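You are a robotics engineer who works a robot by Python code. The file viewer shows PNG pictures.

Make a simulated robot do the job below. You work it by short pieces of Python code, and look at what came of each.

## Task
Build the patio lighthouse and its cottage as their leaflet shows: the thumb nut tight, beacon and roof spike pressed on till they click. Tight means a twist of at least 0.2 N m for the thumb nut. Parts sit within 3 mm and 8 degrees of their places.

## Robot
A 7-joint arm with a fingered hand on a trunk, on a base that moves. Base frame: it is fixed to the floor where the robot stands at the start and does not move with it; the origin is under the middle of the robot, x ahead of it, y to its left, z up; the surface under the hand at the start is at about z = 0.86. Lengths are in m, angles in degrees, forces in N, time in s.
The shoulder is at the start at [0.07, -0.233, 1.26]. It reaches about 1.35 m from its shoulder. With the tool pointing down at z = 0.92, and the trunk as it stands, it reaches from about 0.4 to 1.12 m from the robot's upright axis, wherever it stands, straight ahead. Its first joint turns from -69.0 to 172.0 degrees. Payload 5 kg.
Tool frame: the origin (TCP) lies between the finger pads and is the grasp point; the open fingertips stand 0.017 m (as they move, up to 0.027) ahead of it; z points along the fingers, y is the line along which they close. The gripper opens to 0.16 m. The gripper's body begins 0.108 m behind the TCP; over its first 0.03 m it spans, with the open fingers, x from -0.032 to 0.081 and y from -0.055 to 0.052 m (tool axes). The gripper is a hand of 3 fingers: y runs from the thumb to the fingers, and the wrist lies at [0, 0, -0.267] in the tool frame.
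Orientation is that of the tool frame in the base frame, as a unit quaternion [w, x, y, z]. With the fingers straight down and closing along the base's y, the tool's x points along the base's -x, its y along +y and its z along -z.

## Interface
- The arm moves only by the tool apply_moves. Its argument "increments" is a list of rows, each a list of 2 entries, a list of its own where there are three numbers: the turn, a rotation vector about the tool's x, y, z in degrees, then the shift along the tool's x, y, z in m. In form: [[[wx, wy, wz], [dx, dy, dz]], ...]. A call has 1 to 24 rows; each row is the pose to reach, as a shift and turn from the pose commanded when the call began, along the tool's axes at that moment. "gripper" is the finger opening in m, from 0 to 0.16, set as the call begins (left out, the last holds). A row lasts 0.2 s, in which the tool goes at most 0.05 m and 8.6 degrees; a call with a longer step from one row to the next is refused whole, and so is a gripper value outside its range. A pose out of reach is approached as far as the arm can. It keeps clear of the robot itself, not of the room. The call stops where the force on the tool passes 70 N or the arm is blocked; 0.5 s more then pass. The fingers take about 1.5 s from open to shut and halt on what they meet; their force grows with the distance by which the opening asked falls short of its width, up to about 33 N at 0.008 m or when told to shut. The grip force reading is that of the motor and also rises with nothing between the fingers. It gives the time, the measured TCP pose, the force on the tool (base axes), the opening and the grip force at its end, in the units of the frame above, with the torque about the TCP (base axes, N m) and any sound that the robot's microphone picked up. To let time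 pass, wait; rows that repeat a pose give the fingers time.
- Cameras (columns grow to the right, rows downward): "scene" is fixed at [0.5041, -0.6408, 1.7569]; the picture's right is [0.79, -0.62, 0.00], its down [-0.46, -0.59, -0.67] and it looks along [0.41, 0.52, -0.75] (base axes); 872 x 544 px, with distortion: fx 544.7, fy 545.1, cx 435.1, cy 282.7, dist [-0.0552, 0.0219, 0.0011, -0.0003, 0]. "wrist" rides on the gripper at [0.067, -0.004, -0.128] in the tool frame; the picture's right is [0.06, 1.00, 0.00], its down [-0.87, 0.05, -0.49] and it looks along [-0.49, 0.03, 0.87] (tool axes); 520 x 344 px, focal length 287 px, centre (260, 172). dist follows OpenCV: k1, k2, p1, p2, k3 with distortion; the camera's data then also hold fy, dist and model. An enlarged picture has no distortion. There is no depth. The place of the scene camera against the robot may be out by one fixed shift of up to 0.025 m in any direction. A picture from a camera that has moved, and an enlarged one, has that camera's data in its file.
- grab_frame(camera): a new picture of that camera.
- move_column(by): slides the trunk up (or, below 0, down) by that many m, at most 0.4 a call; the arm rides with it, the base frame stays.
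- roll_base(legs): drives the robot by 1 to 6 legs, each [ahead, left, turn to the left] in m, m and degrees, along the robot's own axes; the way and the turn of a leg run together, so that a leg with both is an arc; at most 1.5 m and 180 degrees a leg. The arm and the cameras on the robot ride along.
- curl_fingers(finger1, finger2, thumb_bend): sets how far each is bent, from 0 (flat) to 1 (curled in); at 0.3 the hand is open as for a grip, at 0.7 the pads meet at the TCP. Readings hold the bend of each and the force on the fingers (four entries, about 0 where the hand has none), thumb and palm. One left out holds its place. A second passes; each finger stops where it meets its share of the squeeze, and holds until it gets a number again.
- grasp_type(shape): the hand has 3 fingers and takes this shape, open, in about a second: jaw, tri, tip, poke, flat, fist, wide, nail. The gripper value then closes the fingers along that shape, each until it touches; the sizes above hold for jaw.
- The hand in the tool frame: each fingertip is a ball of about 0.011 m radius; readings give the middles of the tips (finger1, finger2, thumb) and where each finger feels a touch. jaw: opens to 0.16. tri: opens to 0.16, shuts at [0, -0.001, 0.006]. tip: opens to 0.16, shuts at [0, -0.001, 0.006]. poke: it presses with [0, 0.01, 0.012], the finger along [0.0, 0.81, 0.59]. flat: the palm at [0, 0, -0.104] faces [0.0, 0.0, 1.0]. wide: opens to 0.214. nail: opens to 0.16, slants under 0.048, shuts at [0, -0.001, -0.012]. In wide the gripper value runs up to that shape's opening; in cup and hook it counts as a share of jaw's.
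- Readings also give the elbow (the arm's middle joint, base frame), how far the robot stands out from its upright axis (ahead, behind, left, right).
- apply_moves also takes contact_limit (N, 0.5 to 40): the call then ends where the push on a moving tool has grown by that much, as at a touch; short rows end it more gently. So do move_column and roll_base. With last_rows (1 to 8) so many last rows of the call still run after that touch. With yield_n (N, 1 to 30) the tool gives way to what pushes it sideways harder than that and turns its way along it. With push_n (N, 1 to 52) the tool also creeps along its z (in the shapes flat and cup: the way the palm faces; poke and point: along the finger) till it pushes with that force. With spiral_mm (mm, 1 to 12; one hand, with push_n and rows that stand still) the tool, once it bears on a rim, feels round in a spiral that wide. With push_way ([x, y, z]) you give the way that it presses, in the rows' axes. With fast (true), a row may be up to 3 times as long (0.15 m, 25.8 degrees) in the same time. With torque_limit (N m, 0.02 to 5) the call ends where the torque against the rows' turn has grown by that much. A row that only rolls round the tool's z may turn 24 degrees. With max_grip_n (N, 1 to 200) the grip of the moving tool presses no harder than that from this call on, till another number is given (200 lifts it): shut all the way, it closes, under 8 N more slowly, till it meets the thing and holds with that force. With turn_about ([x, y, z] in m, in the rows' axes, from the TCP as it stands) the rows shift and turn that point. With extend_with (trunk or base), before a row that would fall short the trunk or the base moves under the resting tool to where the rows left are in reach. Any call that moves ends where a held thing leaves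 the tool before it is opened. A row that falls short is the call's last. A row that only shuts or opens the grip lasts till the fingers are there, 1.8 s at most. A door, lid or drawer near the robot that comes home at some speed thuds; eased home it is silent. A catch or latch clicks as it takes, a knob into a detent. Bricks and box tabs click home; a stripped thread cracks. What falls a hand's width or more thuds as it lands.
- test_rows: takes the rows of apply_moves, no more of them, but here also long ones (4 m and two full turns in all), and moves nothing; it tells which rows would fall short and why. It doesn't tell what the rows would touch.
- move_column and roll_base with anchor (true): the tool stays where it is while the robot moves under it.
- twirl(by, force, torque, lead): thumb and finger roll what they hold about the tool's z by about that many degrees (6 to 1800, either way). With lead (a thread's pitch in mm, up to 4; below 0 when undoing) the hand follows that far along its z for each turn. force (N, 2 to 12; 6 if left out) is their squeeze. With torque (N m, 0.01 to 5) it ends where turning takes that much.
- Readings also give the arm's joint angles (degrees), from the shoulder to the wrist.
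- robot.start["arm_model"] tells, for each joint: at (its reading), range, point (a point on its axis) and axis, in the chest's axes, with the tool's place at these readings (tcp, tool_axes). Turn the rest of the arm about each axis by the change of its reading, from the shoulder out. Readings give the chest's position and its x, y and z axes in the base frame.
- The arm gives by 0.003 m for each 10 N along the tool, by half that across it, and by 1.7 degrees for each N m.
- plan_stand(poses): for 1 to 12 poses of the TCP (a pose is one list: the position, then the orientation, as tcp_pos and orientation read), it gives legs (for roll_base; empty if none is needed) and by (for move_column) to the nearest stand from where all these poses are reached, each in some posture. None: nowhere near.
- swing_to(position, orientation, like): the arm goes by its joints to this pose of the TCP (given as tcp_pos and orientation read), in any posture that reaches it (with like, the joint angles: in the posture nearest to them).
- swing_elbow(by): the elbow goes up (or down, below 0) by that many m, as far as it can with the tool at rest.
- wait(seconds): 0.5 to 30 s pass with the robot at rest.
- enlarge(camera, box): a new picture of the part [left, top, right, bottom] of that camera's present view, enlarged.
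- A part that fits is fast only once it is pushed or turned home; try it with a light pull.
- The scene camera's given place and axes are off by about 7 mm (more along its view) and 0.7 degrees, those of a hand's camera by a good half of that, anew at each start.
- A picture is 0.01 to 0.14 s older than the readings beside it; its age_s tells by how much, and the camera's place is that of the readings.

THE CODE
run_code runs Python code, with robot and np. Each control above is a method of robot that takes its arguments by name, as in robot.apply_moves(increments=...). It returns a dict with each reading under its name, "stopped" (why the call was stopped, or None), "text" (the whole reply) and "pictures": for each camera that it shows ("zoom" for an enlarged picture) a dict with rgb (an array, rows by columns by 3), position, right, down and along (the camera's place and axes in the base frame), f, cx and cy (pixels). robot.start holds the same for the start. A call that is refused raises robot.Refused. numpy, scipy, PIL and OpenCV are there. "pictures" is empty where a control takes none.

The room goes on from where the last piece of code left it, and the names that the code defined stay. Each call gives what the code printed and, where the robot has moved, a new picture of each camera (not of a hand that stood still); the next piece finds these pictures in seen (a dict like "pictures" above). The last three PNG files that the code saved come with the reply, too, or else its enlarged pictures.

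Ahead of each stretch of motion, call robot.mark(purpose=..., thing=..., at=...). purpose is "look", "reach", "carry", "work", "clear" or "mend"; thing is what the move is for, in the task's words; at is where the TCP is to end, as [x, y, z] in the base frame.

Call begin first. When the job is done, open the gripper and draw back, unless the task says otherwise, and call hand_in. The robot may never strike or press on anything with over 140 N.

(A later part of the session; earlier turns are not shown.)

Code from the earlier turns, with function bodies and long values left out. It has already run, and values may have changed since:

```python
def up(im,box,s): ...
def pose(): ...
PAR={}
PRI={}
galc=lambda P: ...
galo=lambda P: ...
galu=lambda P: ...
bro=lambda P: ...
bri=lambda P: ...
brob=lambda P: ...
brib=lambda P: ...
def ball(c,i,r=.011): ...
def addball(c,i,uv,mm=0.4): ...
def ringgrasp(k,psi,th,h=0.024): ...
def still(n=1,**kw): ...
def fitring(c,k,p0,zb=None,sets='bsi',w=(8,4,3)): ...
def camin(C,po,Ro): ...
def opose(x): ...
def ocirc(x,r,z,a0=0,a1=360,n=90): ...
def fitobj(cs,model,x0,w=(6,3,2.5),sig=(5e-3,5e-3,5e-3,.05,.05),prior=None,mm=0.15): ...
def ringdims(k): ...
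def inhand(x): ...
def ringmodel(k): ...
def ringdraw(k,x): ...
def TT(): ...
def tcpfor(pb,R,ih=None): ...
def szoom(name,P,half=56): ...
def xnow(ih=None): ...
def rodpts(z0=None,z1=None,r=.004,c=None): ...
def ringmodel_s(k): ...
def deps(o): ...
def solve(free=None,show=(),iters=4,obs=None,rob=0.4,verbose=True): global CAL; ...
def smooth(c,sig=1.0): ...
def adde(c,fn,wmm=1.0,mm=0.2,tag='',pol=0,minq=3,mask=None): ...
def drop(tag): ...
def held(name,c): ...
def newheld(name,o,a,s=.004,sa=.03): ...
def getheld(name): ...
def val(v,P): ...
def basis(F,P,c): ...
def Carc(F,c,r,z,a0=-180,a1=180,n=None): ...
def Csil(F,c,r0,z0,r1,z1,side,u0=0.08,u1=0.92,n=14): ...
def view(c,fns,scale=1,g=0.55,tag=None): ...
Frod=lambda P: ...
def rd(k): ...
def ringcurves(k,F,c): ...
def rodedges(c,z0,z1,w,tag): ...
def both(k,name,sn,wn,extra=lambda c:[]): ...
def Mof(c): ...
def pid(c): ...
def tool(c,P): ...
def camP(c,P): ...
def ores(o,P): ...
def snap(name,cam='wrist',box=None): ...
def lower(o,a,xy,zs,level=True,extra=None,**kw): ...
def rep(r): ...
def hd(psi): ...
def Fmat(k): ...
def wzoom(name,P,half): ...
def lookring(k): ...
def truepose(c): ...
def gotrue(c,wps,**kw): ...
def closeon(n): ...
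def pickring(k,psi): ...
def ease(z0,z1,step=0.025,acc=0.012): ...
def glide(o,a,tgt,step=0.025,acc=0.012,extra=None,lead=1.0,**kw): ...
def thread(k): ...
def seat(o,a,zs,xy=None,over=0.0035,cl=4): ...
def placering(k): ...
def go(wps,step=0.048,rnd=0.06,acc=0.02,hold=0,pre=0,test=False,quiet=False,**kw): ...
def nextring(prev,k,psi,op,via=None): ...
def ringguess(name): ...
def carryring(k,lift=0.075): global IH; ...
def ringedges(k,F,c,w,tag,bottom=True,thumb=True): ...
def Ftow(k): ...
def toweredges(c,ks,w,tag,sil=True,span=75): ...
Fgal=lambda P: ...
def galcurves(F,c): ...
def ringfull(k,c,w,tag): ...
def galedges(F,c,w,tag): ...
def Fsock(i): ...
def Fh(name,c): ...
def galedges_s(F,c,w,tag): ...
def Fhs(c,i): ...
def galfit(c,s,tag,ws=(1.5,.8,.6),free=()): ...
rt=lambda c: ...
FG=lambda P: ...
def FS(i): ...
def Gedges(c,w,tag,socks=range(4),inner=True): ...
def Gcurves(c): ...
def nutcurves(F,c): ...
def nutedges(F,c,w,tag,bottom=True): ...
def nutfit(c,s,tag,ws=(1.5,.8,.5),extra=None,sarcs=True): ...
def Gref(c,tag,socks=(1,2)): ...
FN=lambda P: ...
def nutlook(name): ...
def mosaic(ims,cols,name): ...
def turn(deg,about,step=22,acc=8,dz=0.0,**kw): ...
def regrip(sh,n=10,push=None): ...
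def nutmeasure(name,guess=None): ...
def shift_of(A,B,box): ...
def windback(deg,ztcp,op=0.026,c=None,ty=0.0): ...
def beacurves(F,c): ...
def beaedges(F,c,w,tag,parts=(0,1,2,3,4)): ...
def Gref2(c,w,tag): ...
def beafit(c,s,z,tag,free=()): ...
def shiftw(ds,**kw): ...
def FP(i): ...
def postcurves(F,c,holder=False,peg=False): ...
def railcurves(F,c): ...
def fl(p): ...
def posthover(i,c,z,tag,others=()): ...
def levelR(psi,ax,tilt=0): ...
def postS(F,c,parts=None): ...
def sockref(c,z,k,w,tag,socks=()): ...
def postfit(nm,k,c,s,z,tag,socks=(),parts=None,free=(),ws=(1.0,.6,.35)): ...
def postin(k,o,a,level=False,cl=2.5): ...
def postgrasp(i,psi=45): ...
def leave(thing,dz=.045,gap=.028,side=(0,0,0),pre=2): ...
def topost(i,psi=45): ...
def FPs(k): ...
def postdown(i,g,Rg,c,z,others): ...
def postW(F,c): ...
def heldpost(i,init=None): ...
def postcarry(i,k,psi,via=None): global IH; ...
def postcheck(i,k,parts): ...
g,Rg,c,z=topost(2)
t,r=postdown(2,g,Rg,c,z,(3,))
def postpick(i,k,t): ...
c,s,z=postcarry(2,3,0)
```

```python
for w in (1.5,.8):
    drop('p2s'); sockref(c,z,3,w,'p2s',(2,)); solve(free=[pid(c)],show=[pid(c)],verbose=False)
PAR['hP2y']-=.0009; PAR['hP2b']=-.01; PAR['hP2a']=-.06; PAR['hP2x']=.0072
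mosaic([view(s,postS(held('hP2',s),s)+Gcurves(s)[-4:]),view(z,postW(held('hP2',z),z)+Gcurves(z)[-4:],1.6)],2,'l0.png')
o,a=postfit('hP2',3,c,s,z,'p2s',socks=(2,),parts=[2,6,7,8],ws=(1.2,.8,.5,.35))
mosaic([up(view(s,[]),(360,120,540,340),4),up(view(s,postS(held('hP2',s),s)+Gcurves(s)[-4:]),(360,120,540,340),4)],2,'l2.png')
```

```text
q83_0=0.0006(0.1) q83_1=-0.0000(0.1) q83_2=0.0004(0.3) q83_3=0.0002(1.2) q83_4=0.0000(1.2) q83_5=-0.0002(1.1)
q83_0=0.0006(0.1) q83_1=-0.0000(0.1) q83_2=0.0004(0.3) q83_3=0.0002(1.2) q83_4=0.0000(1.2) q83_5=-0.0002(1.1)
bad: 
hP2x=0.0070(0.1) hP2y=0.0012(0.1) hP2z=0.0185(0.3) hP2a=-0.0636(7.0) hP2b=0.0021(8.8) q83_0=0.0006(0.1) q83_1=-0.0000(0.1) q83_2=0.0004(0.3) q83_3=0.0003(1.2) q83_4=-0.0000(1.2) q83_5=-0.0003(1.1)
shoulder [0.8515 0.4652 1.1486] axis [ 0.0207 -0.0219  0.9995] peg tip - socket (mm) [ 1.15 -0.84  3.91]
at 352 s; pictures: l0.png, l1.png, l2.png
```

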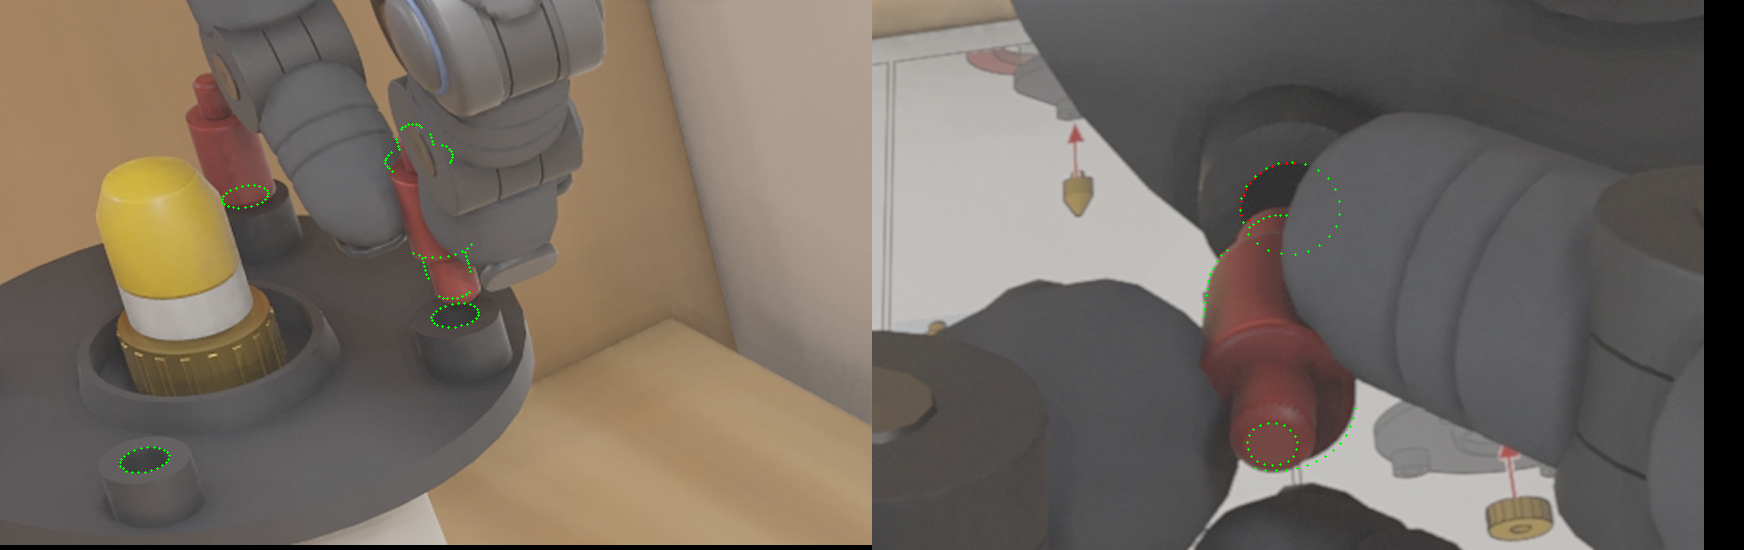

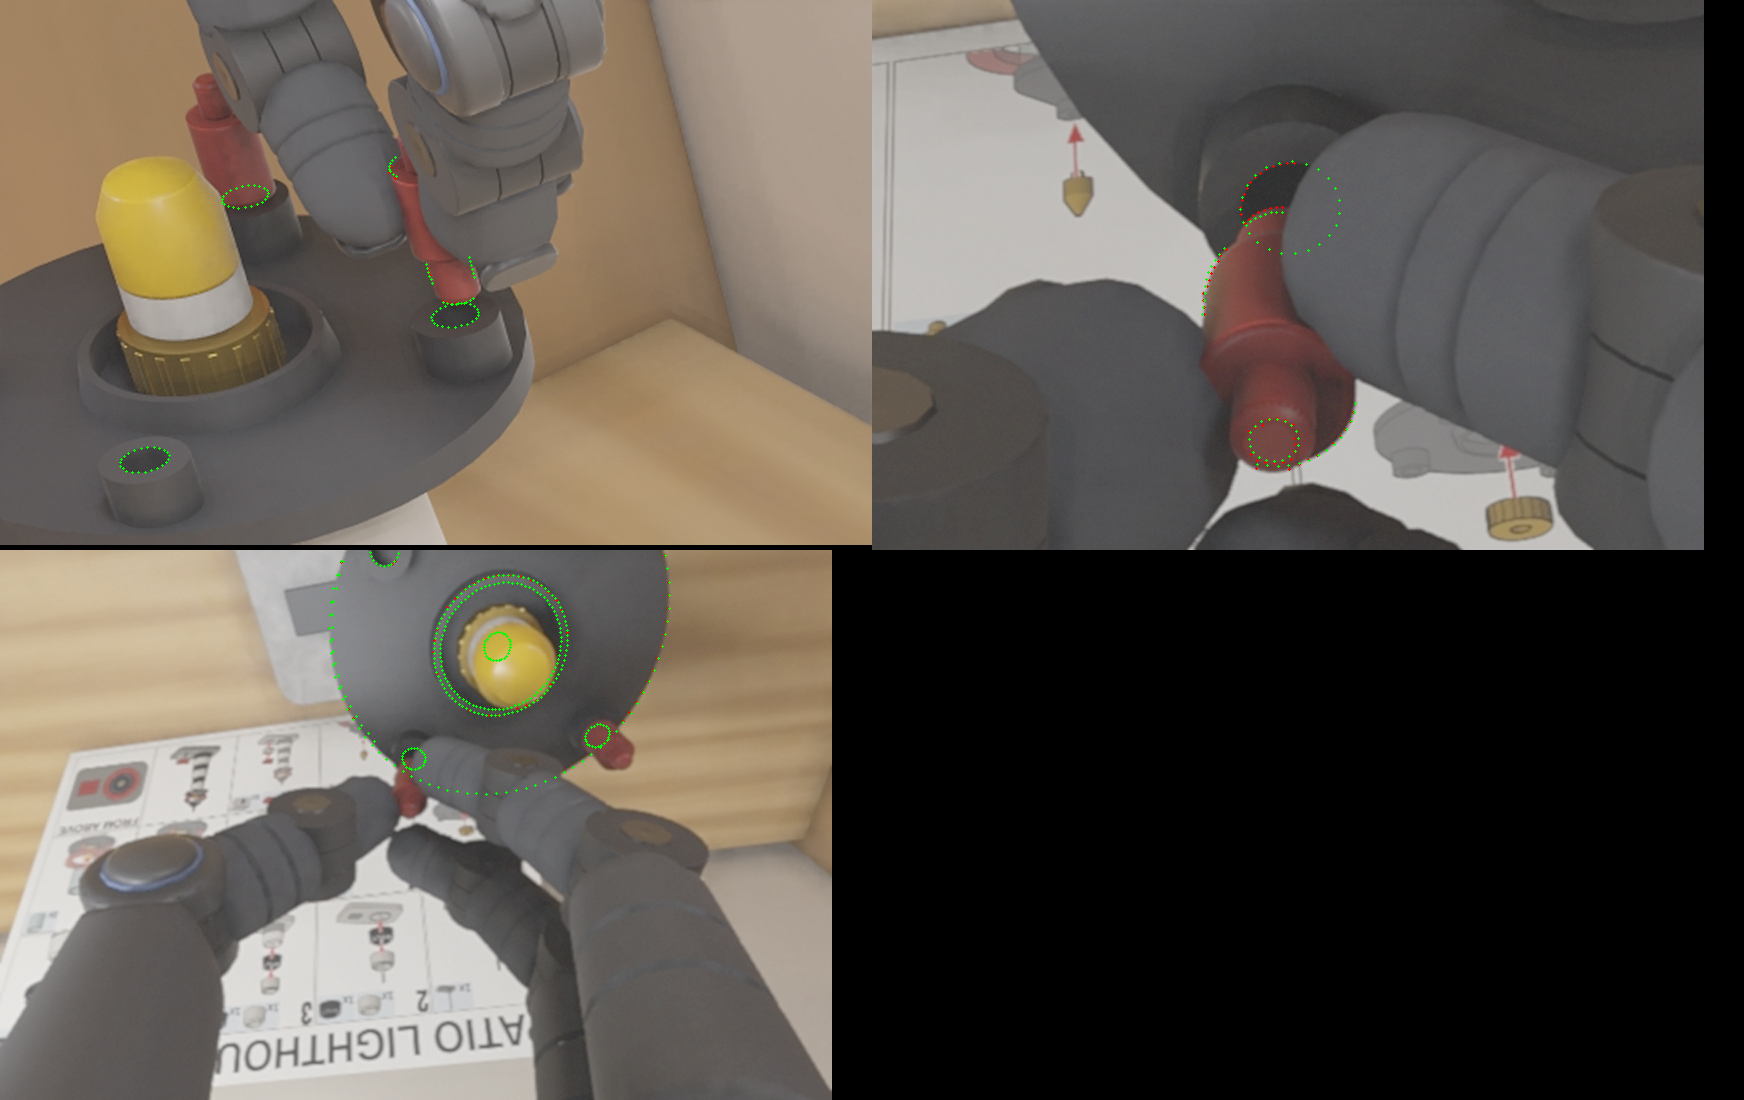

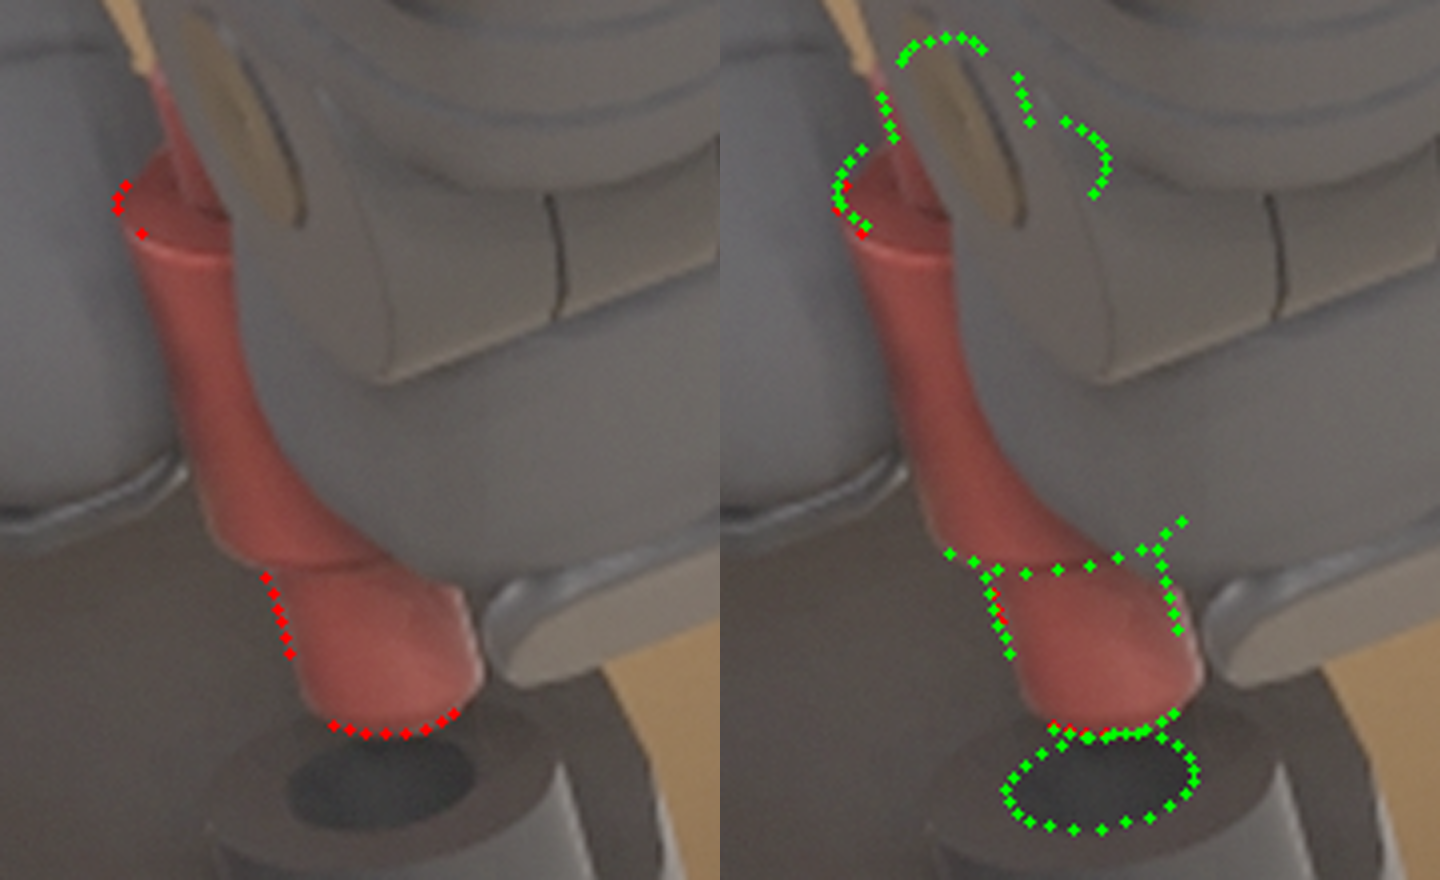

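```python
r=postin(3,o,a)
sk=FS(3)(PAR)[0]; c=snap('p2i'); s=szoom('p2is',sk+[0,0,.008],36); z=wzoom('p2iz',sk+[0,0,.012],60)
mosaic([view(s,postcurves(FPs(3),s)),view(z,postW(FPs(3),z)[:3],1.6)],2,'l1.png')
```

```text
t 354.3 p [0.8564, 0.4651, 1.1542] ytr [-0.09  2.41 -1.26] F [0.1, -0.2, 1.9] M [-0.01, 0.02, -0.02] gap 0.0 gf 8.0 q [122.6, 3.6, -113.4, 91.3, -67.1, 29.1, 98.8]
   | touch: [[0.0099, 0.0059, 0.0069], -, [0.0029, -0.0026, 0.0053]]
   | stopped in row 8: the force on the tool changed by as much as was asked; the commanded pose now lies on the row's line, as far along as the tool got
shoulder above socket top (mm): 1.4
at 354 s; pictures: scene, wrist, l1.png
```

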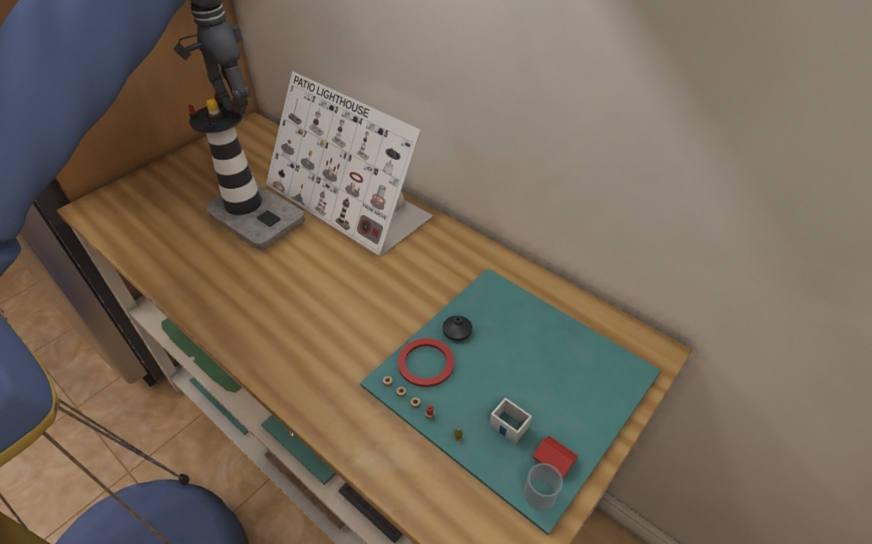

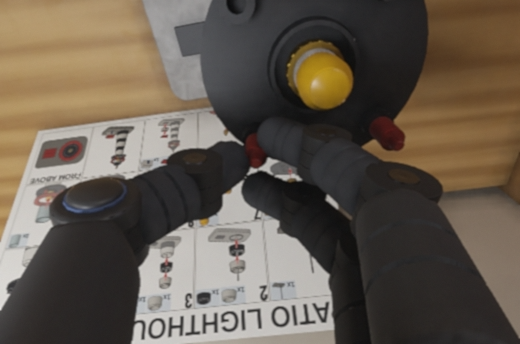

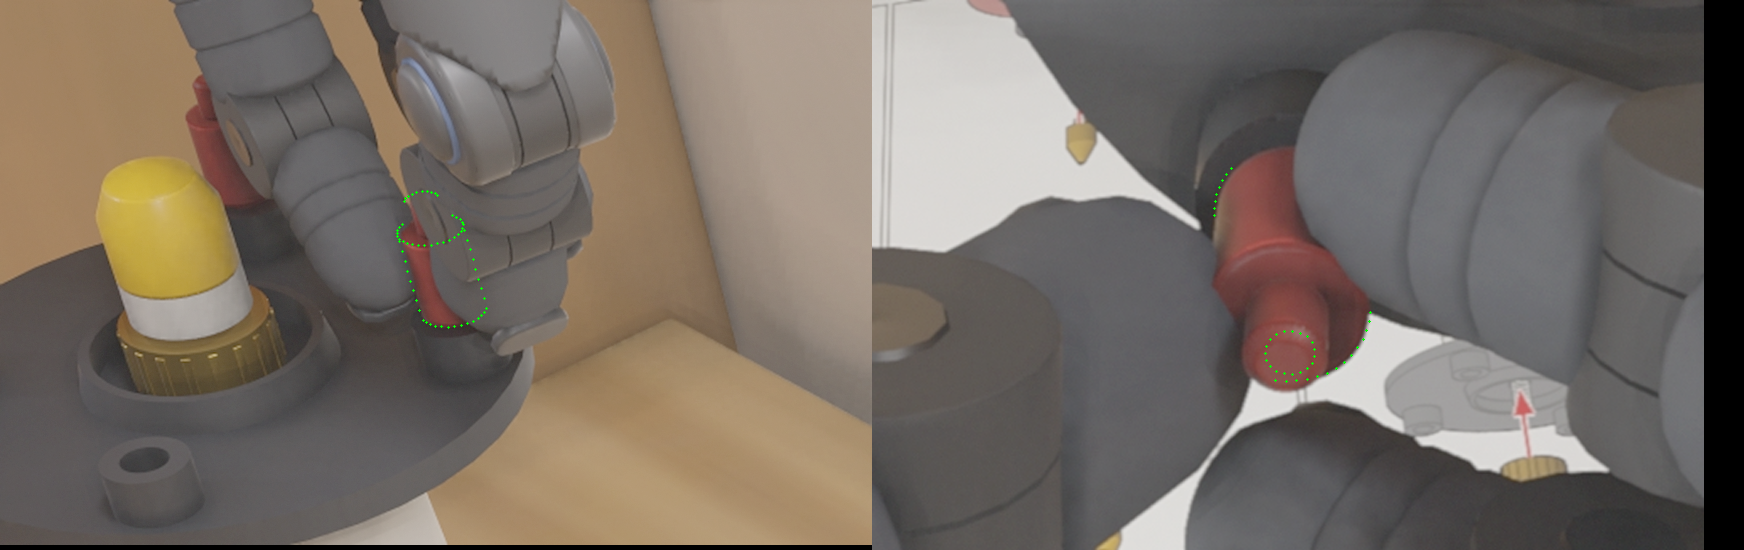

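```python
leave('red post',.05)
s=szoom('p2ds',[PAR['Gx'],PAR['Gy'],1.14],40)
cw=snap('p2d')
zz=[wzoom('padw_a',[PAR['padx'],PAR['pady'],.89],60)]
mosaic([view(s,postcurves(FPs(0),s)+postcurves(FPs(1),s)+postcurves(FPs(3),s)),view(cw,[],1.6)],2,'l2.png')
g,Rg,c,z=topost(3)
t,r=postdown(3,g,Rg,c,z,())
```

```text
t 357.2 p [0.8563, 0.4647, 1.2048] ytr [-0.09  2.41 -1.26] F [-0.5, 0.7, 1.5] M [-0.01, -0.01, 0.04] gap 0.0278 gf 0.1 q [125.3, 3.7, -111.9, 89.6, -69.8, 32.4, 96.8]
t 361.5 p [0.8237, -0.2521, 0.9255] ytr [45.03  0.08  0.41] F [-0.2, 0.4, -0.5] M [0.03, -0.01, 0.0] gap 0.0278 gf 0.0 q [125.0, 72.4, -138.5, 116.6, -72.5, 1.7, 6.1]
bad: p3hr:0.40
q86_0=-0.0003(0.1) q86_1=-0.0012(0.1) q86_2=-0.0004(0.4) q86_3=0.0002(1.2) q86_4=-0.0002(1.2) q86_5=0.0011(1.1)
true tcp [ 0.8227 -0.2534  0.9254] read [ 0.8237 -0.2521  0.9255]
t 363.4 p [0.8226, -0.252, 0.8956] ytr [44.92 -0.02 -0.26] F [-0.3, 0.0, 0.9] M [0.02, 0.02, 0.05] gap 0.0279 gf 0.1 q [115.3, 73.8, -130.0, 115.4, -73.1, -0.6, 5.1]
   | touch: [-, [-0.0153, 0.0217, 0.0177], -]
bad: 
q87_0=-0.0006(0.1) q87_1=0.0001(0.1) q87_2=0.0003(0.3) q87_3=0.0004(1.2) q87_4=-0.0002(1.2) q87_5=0.0007(1.0)
true tcp [ 0.8214 -0.2514  0.8958] read [ 0.8226 -0.252   0.8956]
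post in tool [0.0071 0.0009 0.0055]
at 363 s; pictures: scene, wrist, l2.png, l1.png
```

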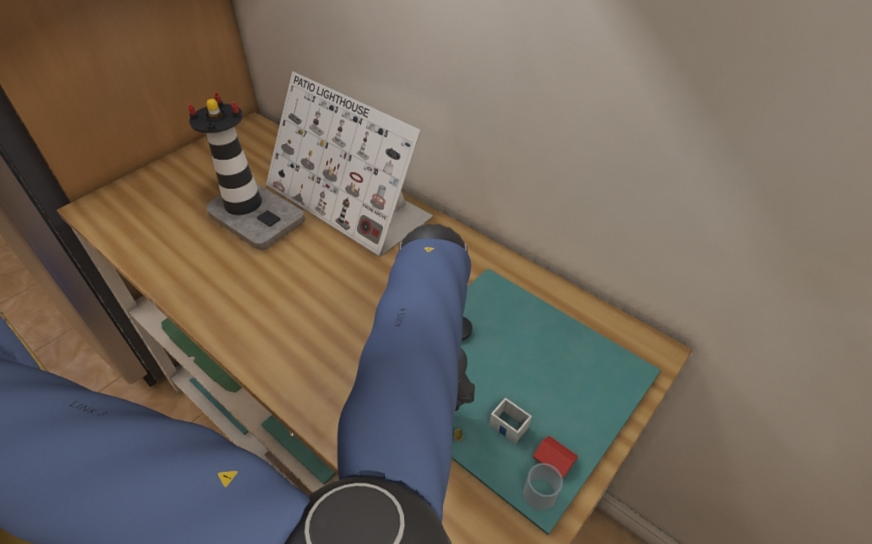

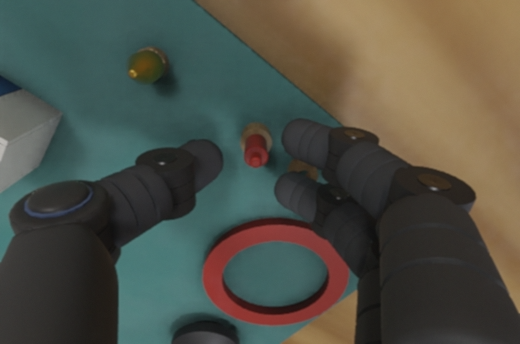

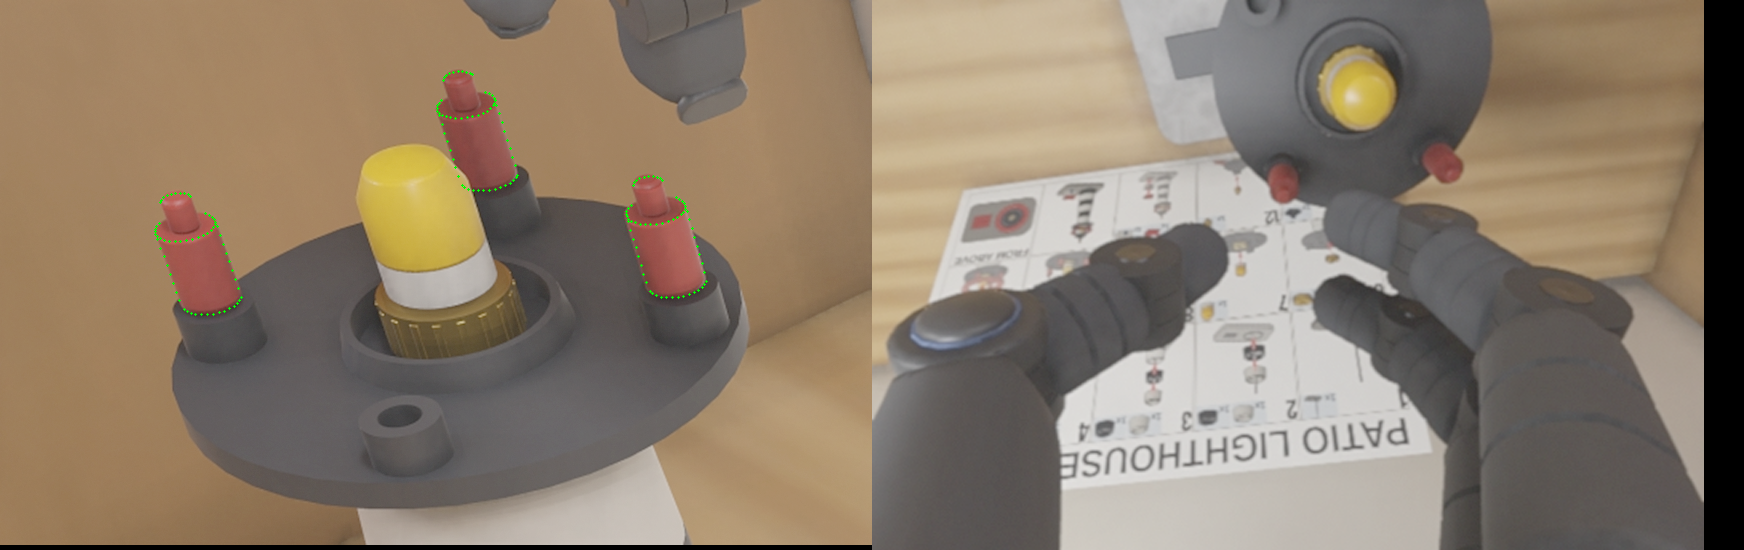

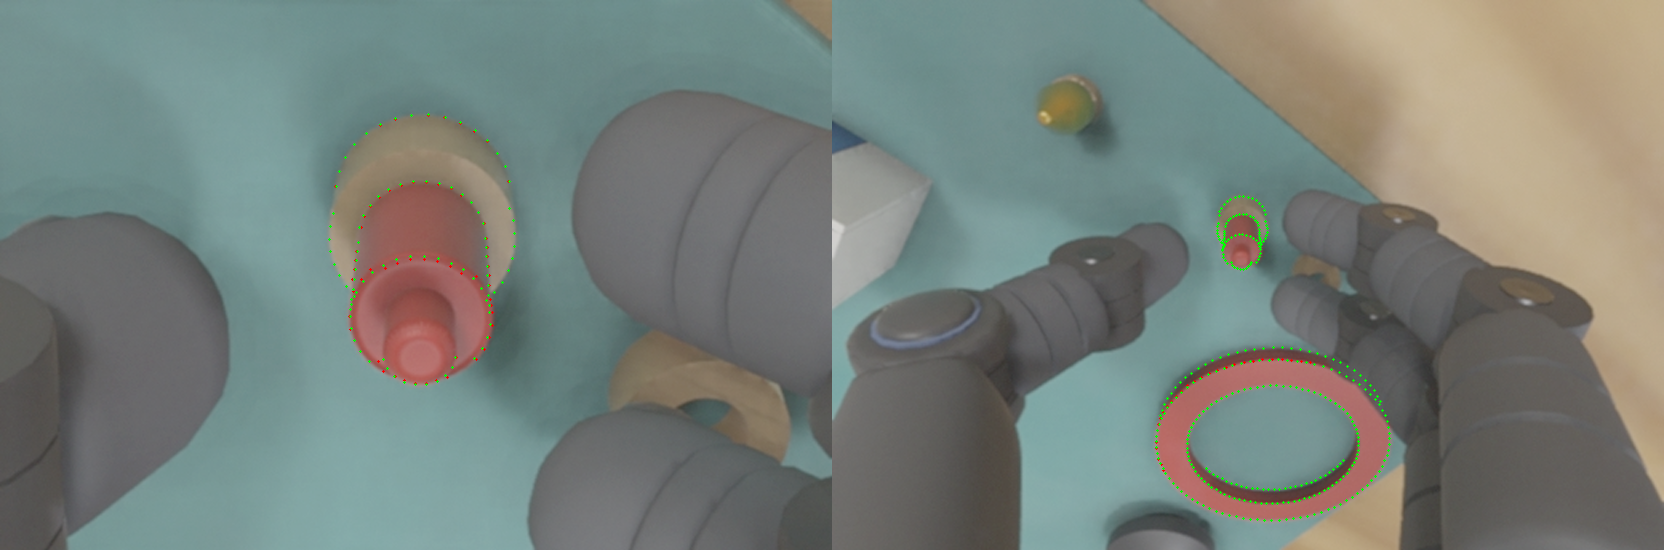

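```python
zsp=wzoom('spikew4',[0.828,-0.321,0.885],40)
zrl=wzoom('railw3',[PAR['railx'],PAR['raily'],.875],120)
def postpick(i,k,t,dz=0):
    r=regrip([t[0]-.007,t[1]-.0019,-dz],8)
    assert r['finger forces'][0]>3 and r['finger forces'][4]>3
    p,R=pose(); sk=FS(k)(PAR)[0]
    robot.mark(purpose='carry',thing='red post',at=fl(sk+[0,0,.017]))
    r=go([(p+[0,0,.014],R,.006),(p+[0,0,.045],R,.02)],step=.02,acc=.008,rnd=.004)
    c=snap('p%dl'%i); pt,Rt=tool(c,PAR); z=wzoom('p%dlz'%i,pt+Rt@[.0075,.002,.008],60)
    nm='hP%d'%i; newheld(nm,[.0066,.0018,t[2]+.0115+dz],[0,.02,-1],sa=.1); PRI[nm+'z']=(t[2]+.0115+dz,.0007)
    mosaic([heldpost(i),view(c,[],1.6)],2,'l1.png')
postpick(3,2,t,.0005)
```

```text
t 365.2 p [0.8238, -0.252, 0.8962] ytr [44.92 -0.02 -0.26] F [0.0, 0.0, -0.8] M [-0.05, 0.02, -0.02] gap 0.0018 gf 7.2 q [115.3, 73.8, -130.0, 115.3, -73.2, -0.5, 4.9]
   | mean force: [-0.27, -0.19, 0.05]
   | touch: [[0.01, 0.0068, 0.0078], -, [0.0032, -0.0027, 0.0038]]
[[0.0144, 0.0129, 0.0071], [-0.0152, 0.005, 0.0038], [0.0005, -0.0119, 0.004]] [6.9, 0.0, 0.0, 0.1, 6.3, 0.1]
t 366.8 p [0.8228, -0.2533, 0.9413] ytr [45.18  0.09 -0.21] F [0.3, -0.2, 0.2] M [0.04, 0.01, 0.02] gap 0.0015 gf 7.9 q [118.3, 74.8, -127.2, 116.5, -78.2, 1.9, 5.5]
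   | touch: [[0.0107, 0.0067, 0.0068], -, [0.0022, -0.0029, 0.004]]
bad: 
hP3x=0.0056(0.3) hP3y=0.0017(0.1) hP3z=0.0176(0.7) hP3a=-0.0995(11.3) hP3b=0.0200(11.6)
at 367 s; pictures: scene, wrist, l1.png
```

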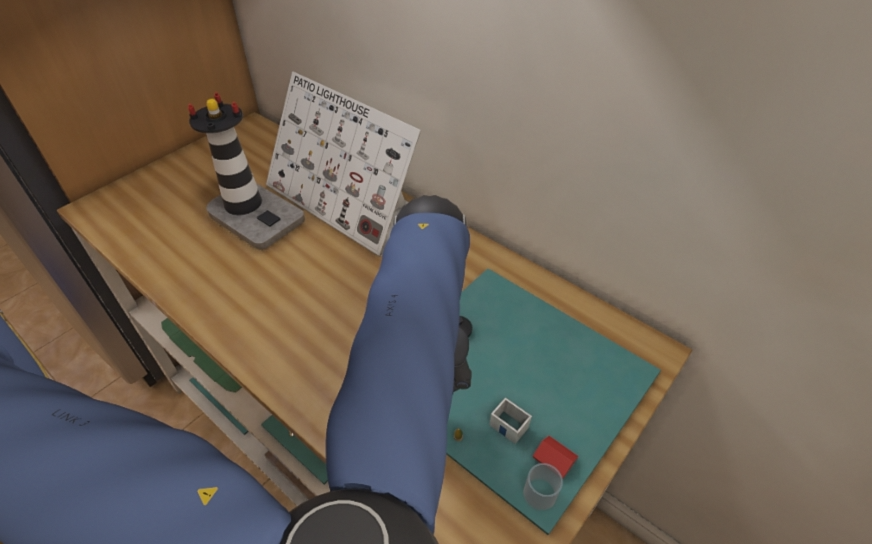

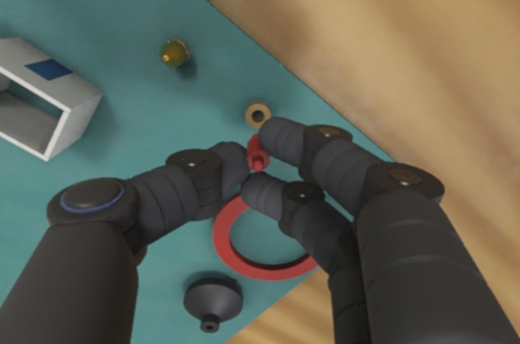

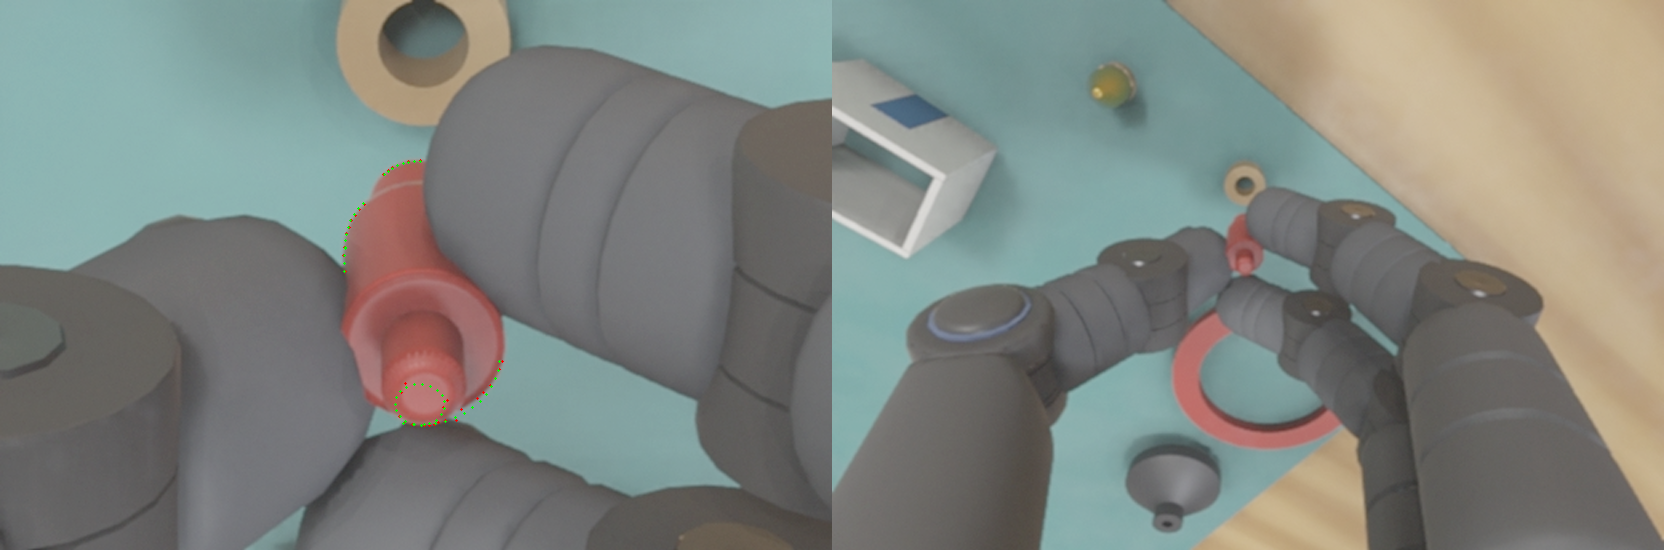

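```python
zw=wzoom('wallsw3',[0.914,-0.36,0.89],90); zr=wzoom('roofw3',[0.982,-0.136,0.885],50)
PAR['hP3a']=-.07; PAR['hP3y']=.0014; PAR['hP3b']=.01
c,s,z=postcarry(3,2,68)
for w in (1.5,.8):
    drop('p3s'); sockref(c,z,2,w,'p3s',()); adde(c,Carc(FG,c,'galr',0,-60,60),w,tag='p3sx',minq=2); solve(free=[pid(c)],show=[pid(c)],verbose=False)
mosaic([view(s,postS(held('hP3',s),s)+Gcurves(s)[-4:]),view(z,postW(held('hP3',z),z)+Gcurves(z)[-4:],1.6),view(c,Gcurves(c),1.6)],2,'l0.png')
```

```text
[0.7879 0.4573 1.1677] [68.02  4.01 -0.57]
t 371.3 p [0.7887, 0.4598, 1.1659] ytr [67.91  3.91 -0.68] F [0.8, -0.4, -0.6] M [-0.02, 0.02, -0.01] gap 0.0018 gf 7.6 q [122.8, 6.9, -108.3, 100.2, -66.6, 27.3, 38.1]
   | touch: [[0.0103, 0.0063, 0.0069], -, [0.0025, -0.0025, 0.0045]]
q89_0=0.0005(0.2) q89_1=-0.0009(0.2) q89_2=-0.0003(0.5) q89_3=-0.0001(1.2) q89_4=-0.0001(1.2) q89_5=0.0001(1.2)
q89_0=0.0004(0.2) q89_1=-0.0009(0.2) q89_2=-0.0003(0.4) q89_3=-0.0001(1.2) q89_4=-0.0001(1.2) q89_5=0.0001(1.2)
at 371 s; pictures: scene, wrist, l0.png
```

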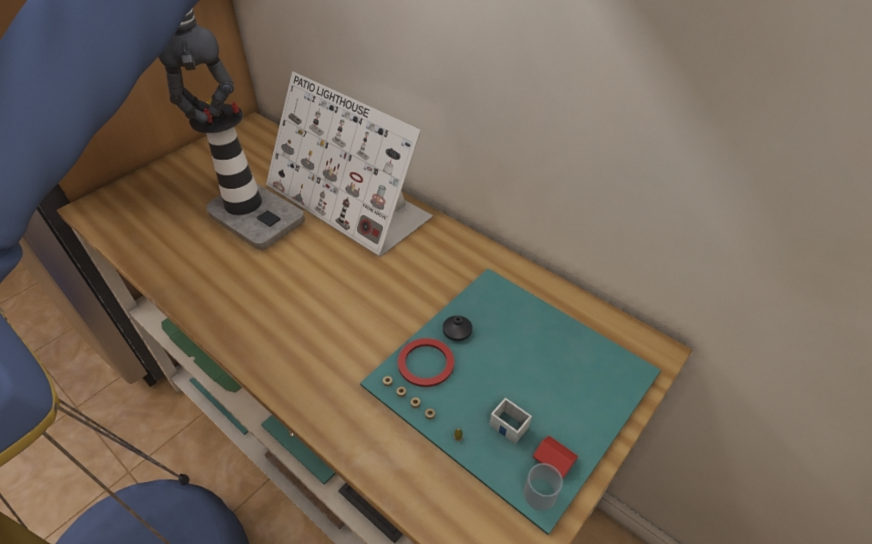

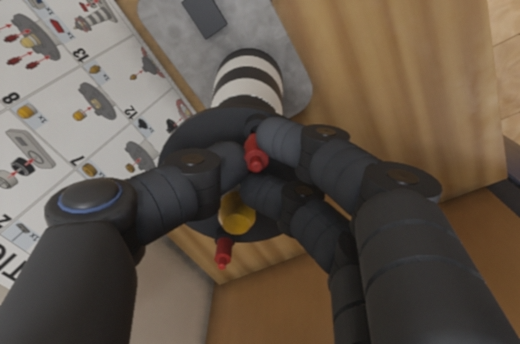

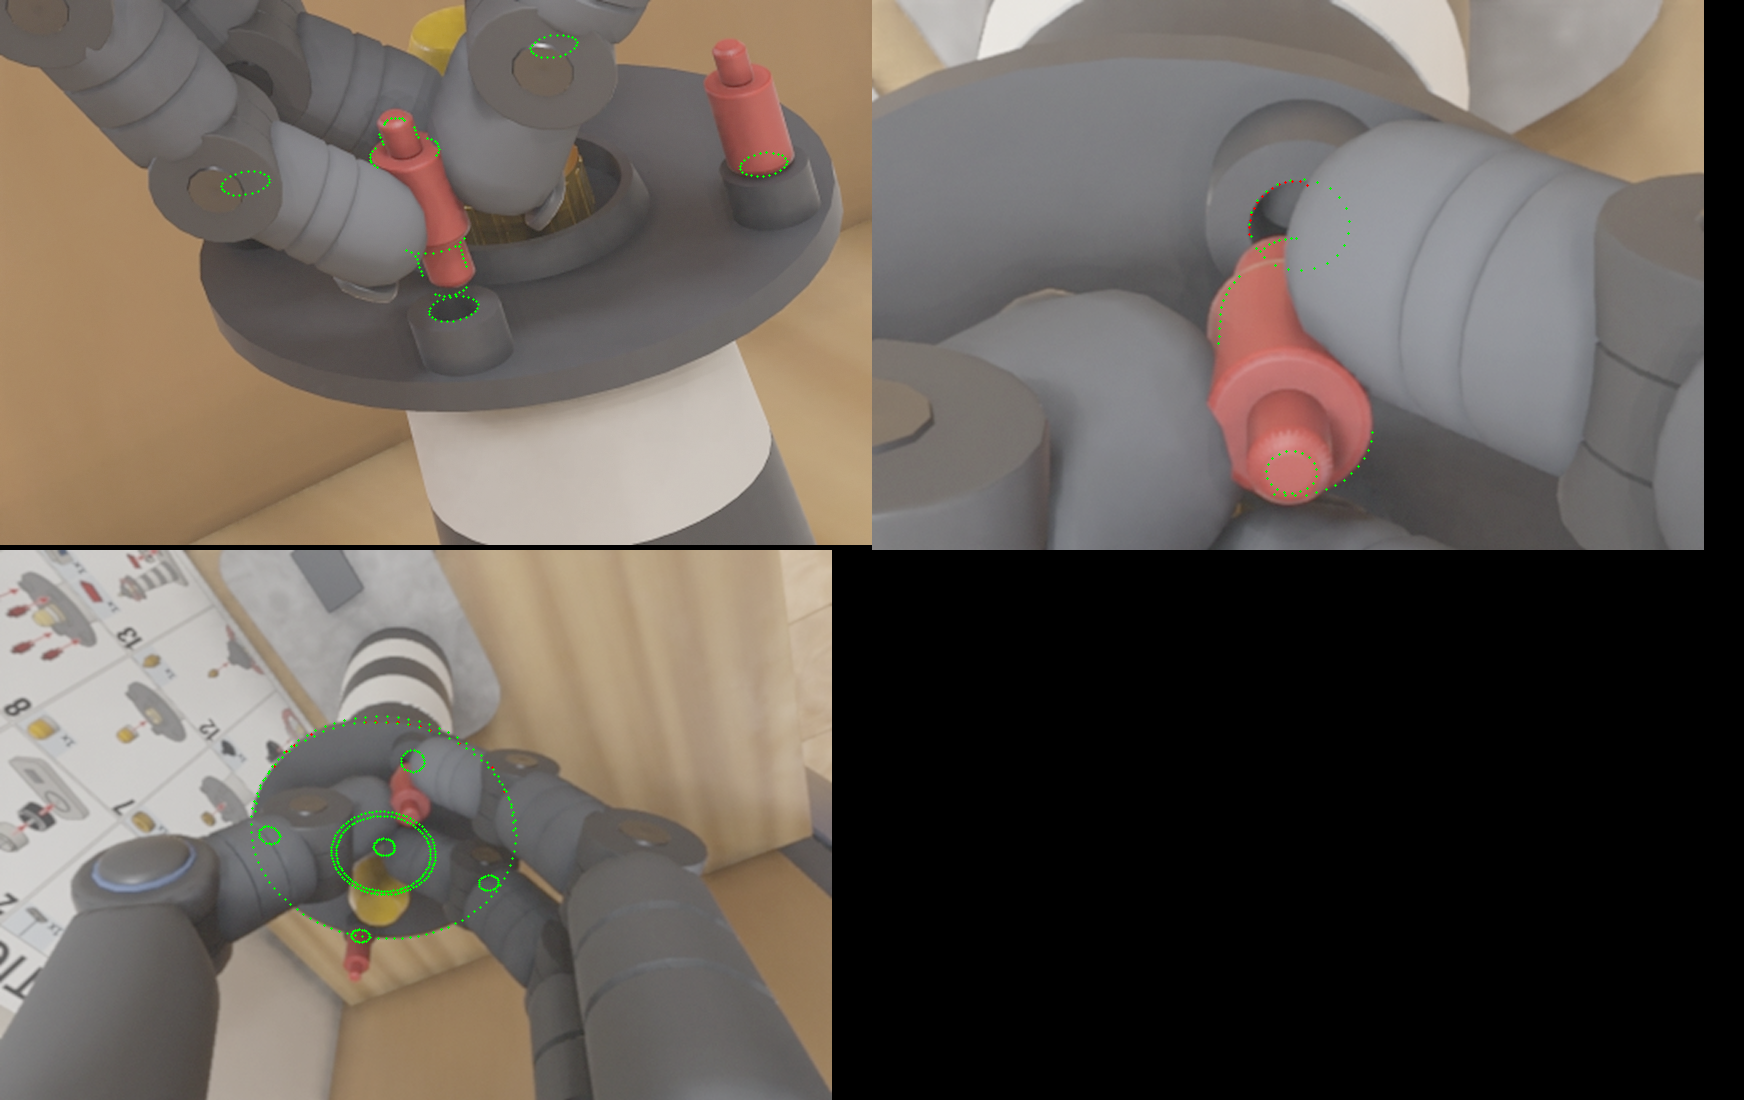

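```python
PAR['hP3z']-=.001; PAR['hP3y']-=.0005; PAR['hP3x']+=.0004; PAR['hP3b']=.03
o,a=postfit('hP3',2,c,s,z,'p3s',parts=[0,1,3,4,5,6,7,8],ws=(1.4,.8,.5,.35))
```

```text
bad: 
hP3x=0.0062(0.3) hP3y=0.0005(0.1) hP3z=0.0160(0.5) hP3a=-0.0755(8.2) hP3b=0.0493(4.4) q89_0=0.0005(0.1) q89_1=-0.0010(0.2) q89_2=0.0001(0.4) q89_3=-0.0002(1.2) q89_4=-0.0000(1.2) q89_5=0.0000(1.2)
shoulder [0.7866 0.4546 1.1499] axis [-0.0336  0.0246  0.9991] peg tip - socket (mm) [2.09 0.54 5.16]
at 371 s; pictures: l1.png
```

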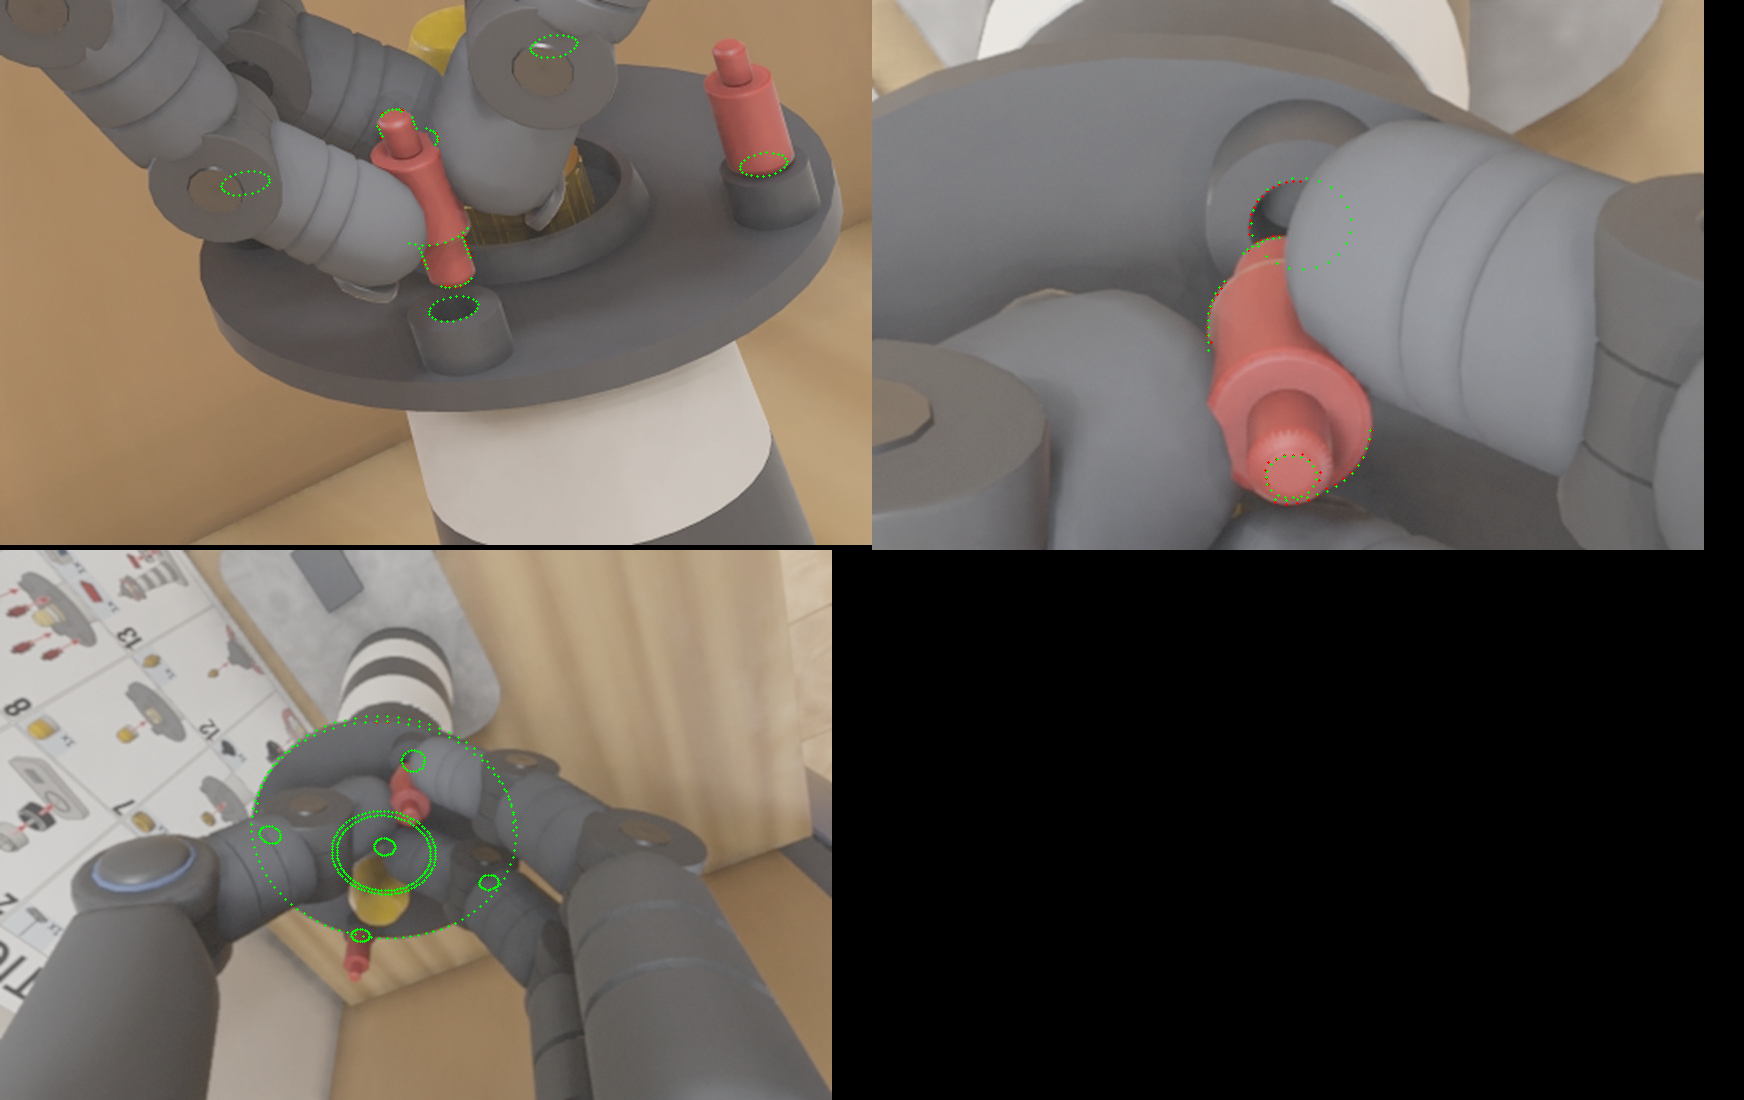

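```python
r=postin(2,o,a)
sk=FS(2)(PAR)[0]; c=snap('p3i'); s=szoom('p3is',sk+[0,0,.008],36); z=wzoom('p3iz',sk+[0,0,.012],60)
mosaic([view(s,postcurves(FPs(2),s)),view(z,postW(FPs(2),z)[:3],1.6)],2,'l1.png')
```

```text
t 373.6 p [0.7882, 0.4588, 1.1518] ytr [67.75  3.78 -0.5 ] F [0.2, -1.7, -0.2] M [0.01, -0.01, 0.0] gap 0.0004 gf 7.9 q [122.3, 6.9, -109.0, 100.8, -65.6, 26.6, 38.7]
   | touch: [[0.009, 0.0051, 0.0046], -, [0.0014, 0.0002, 0.0029]]
   | stopped in row 8: the force on the tool changed by as much as was asked; the commanded pose now lies on the row's line, as far along as the tool got
shoulder above socket top (mm): 1.0
at 374 s; pictures: scene, wrist, l1.png
```

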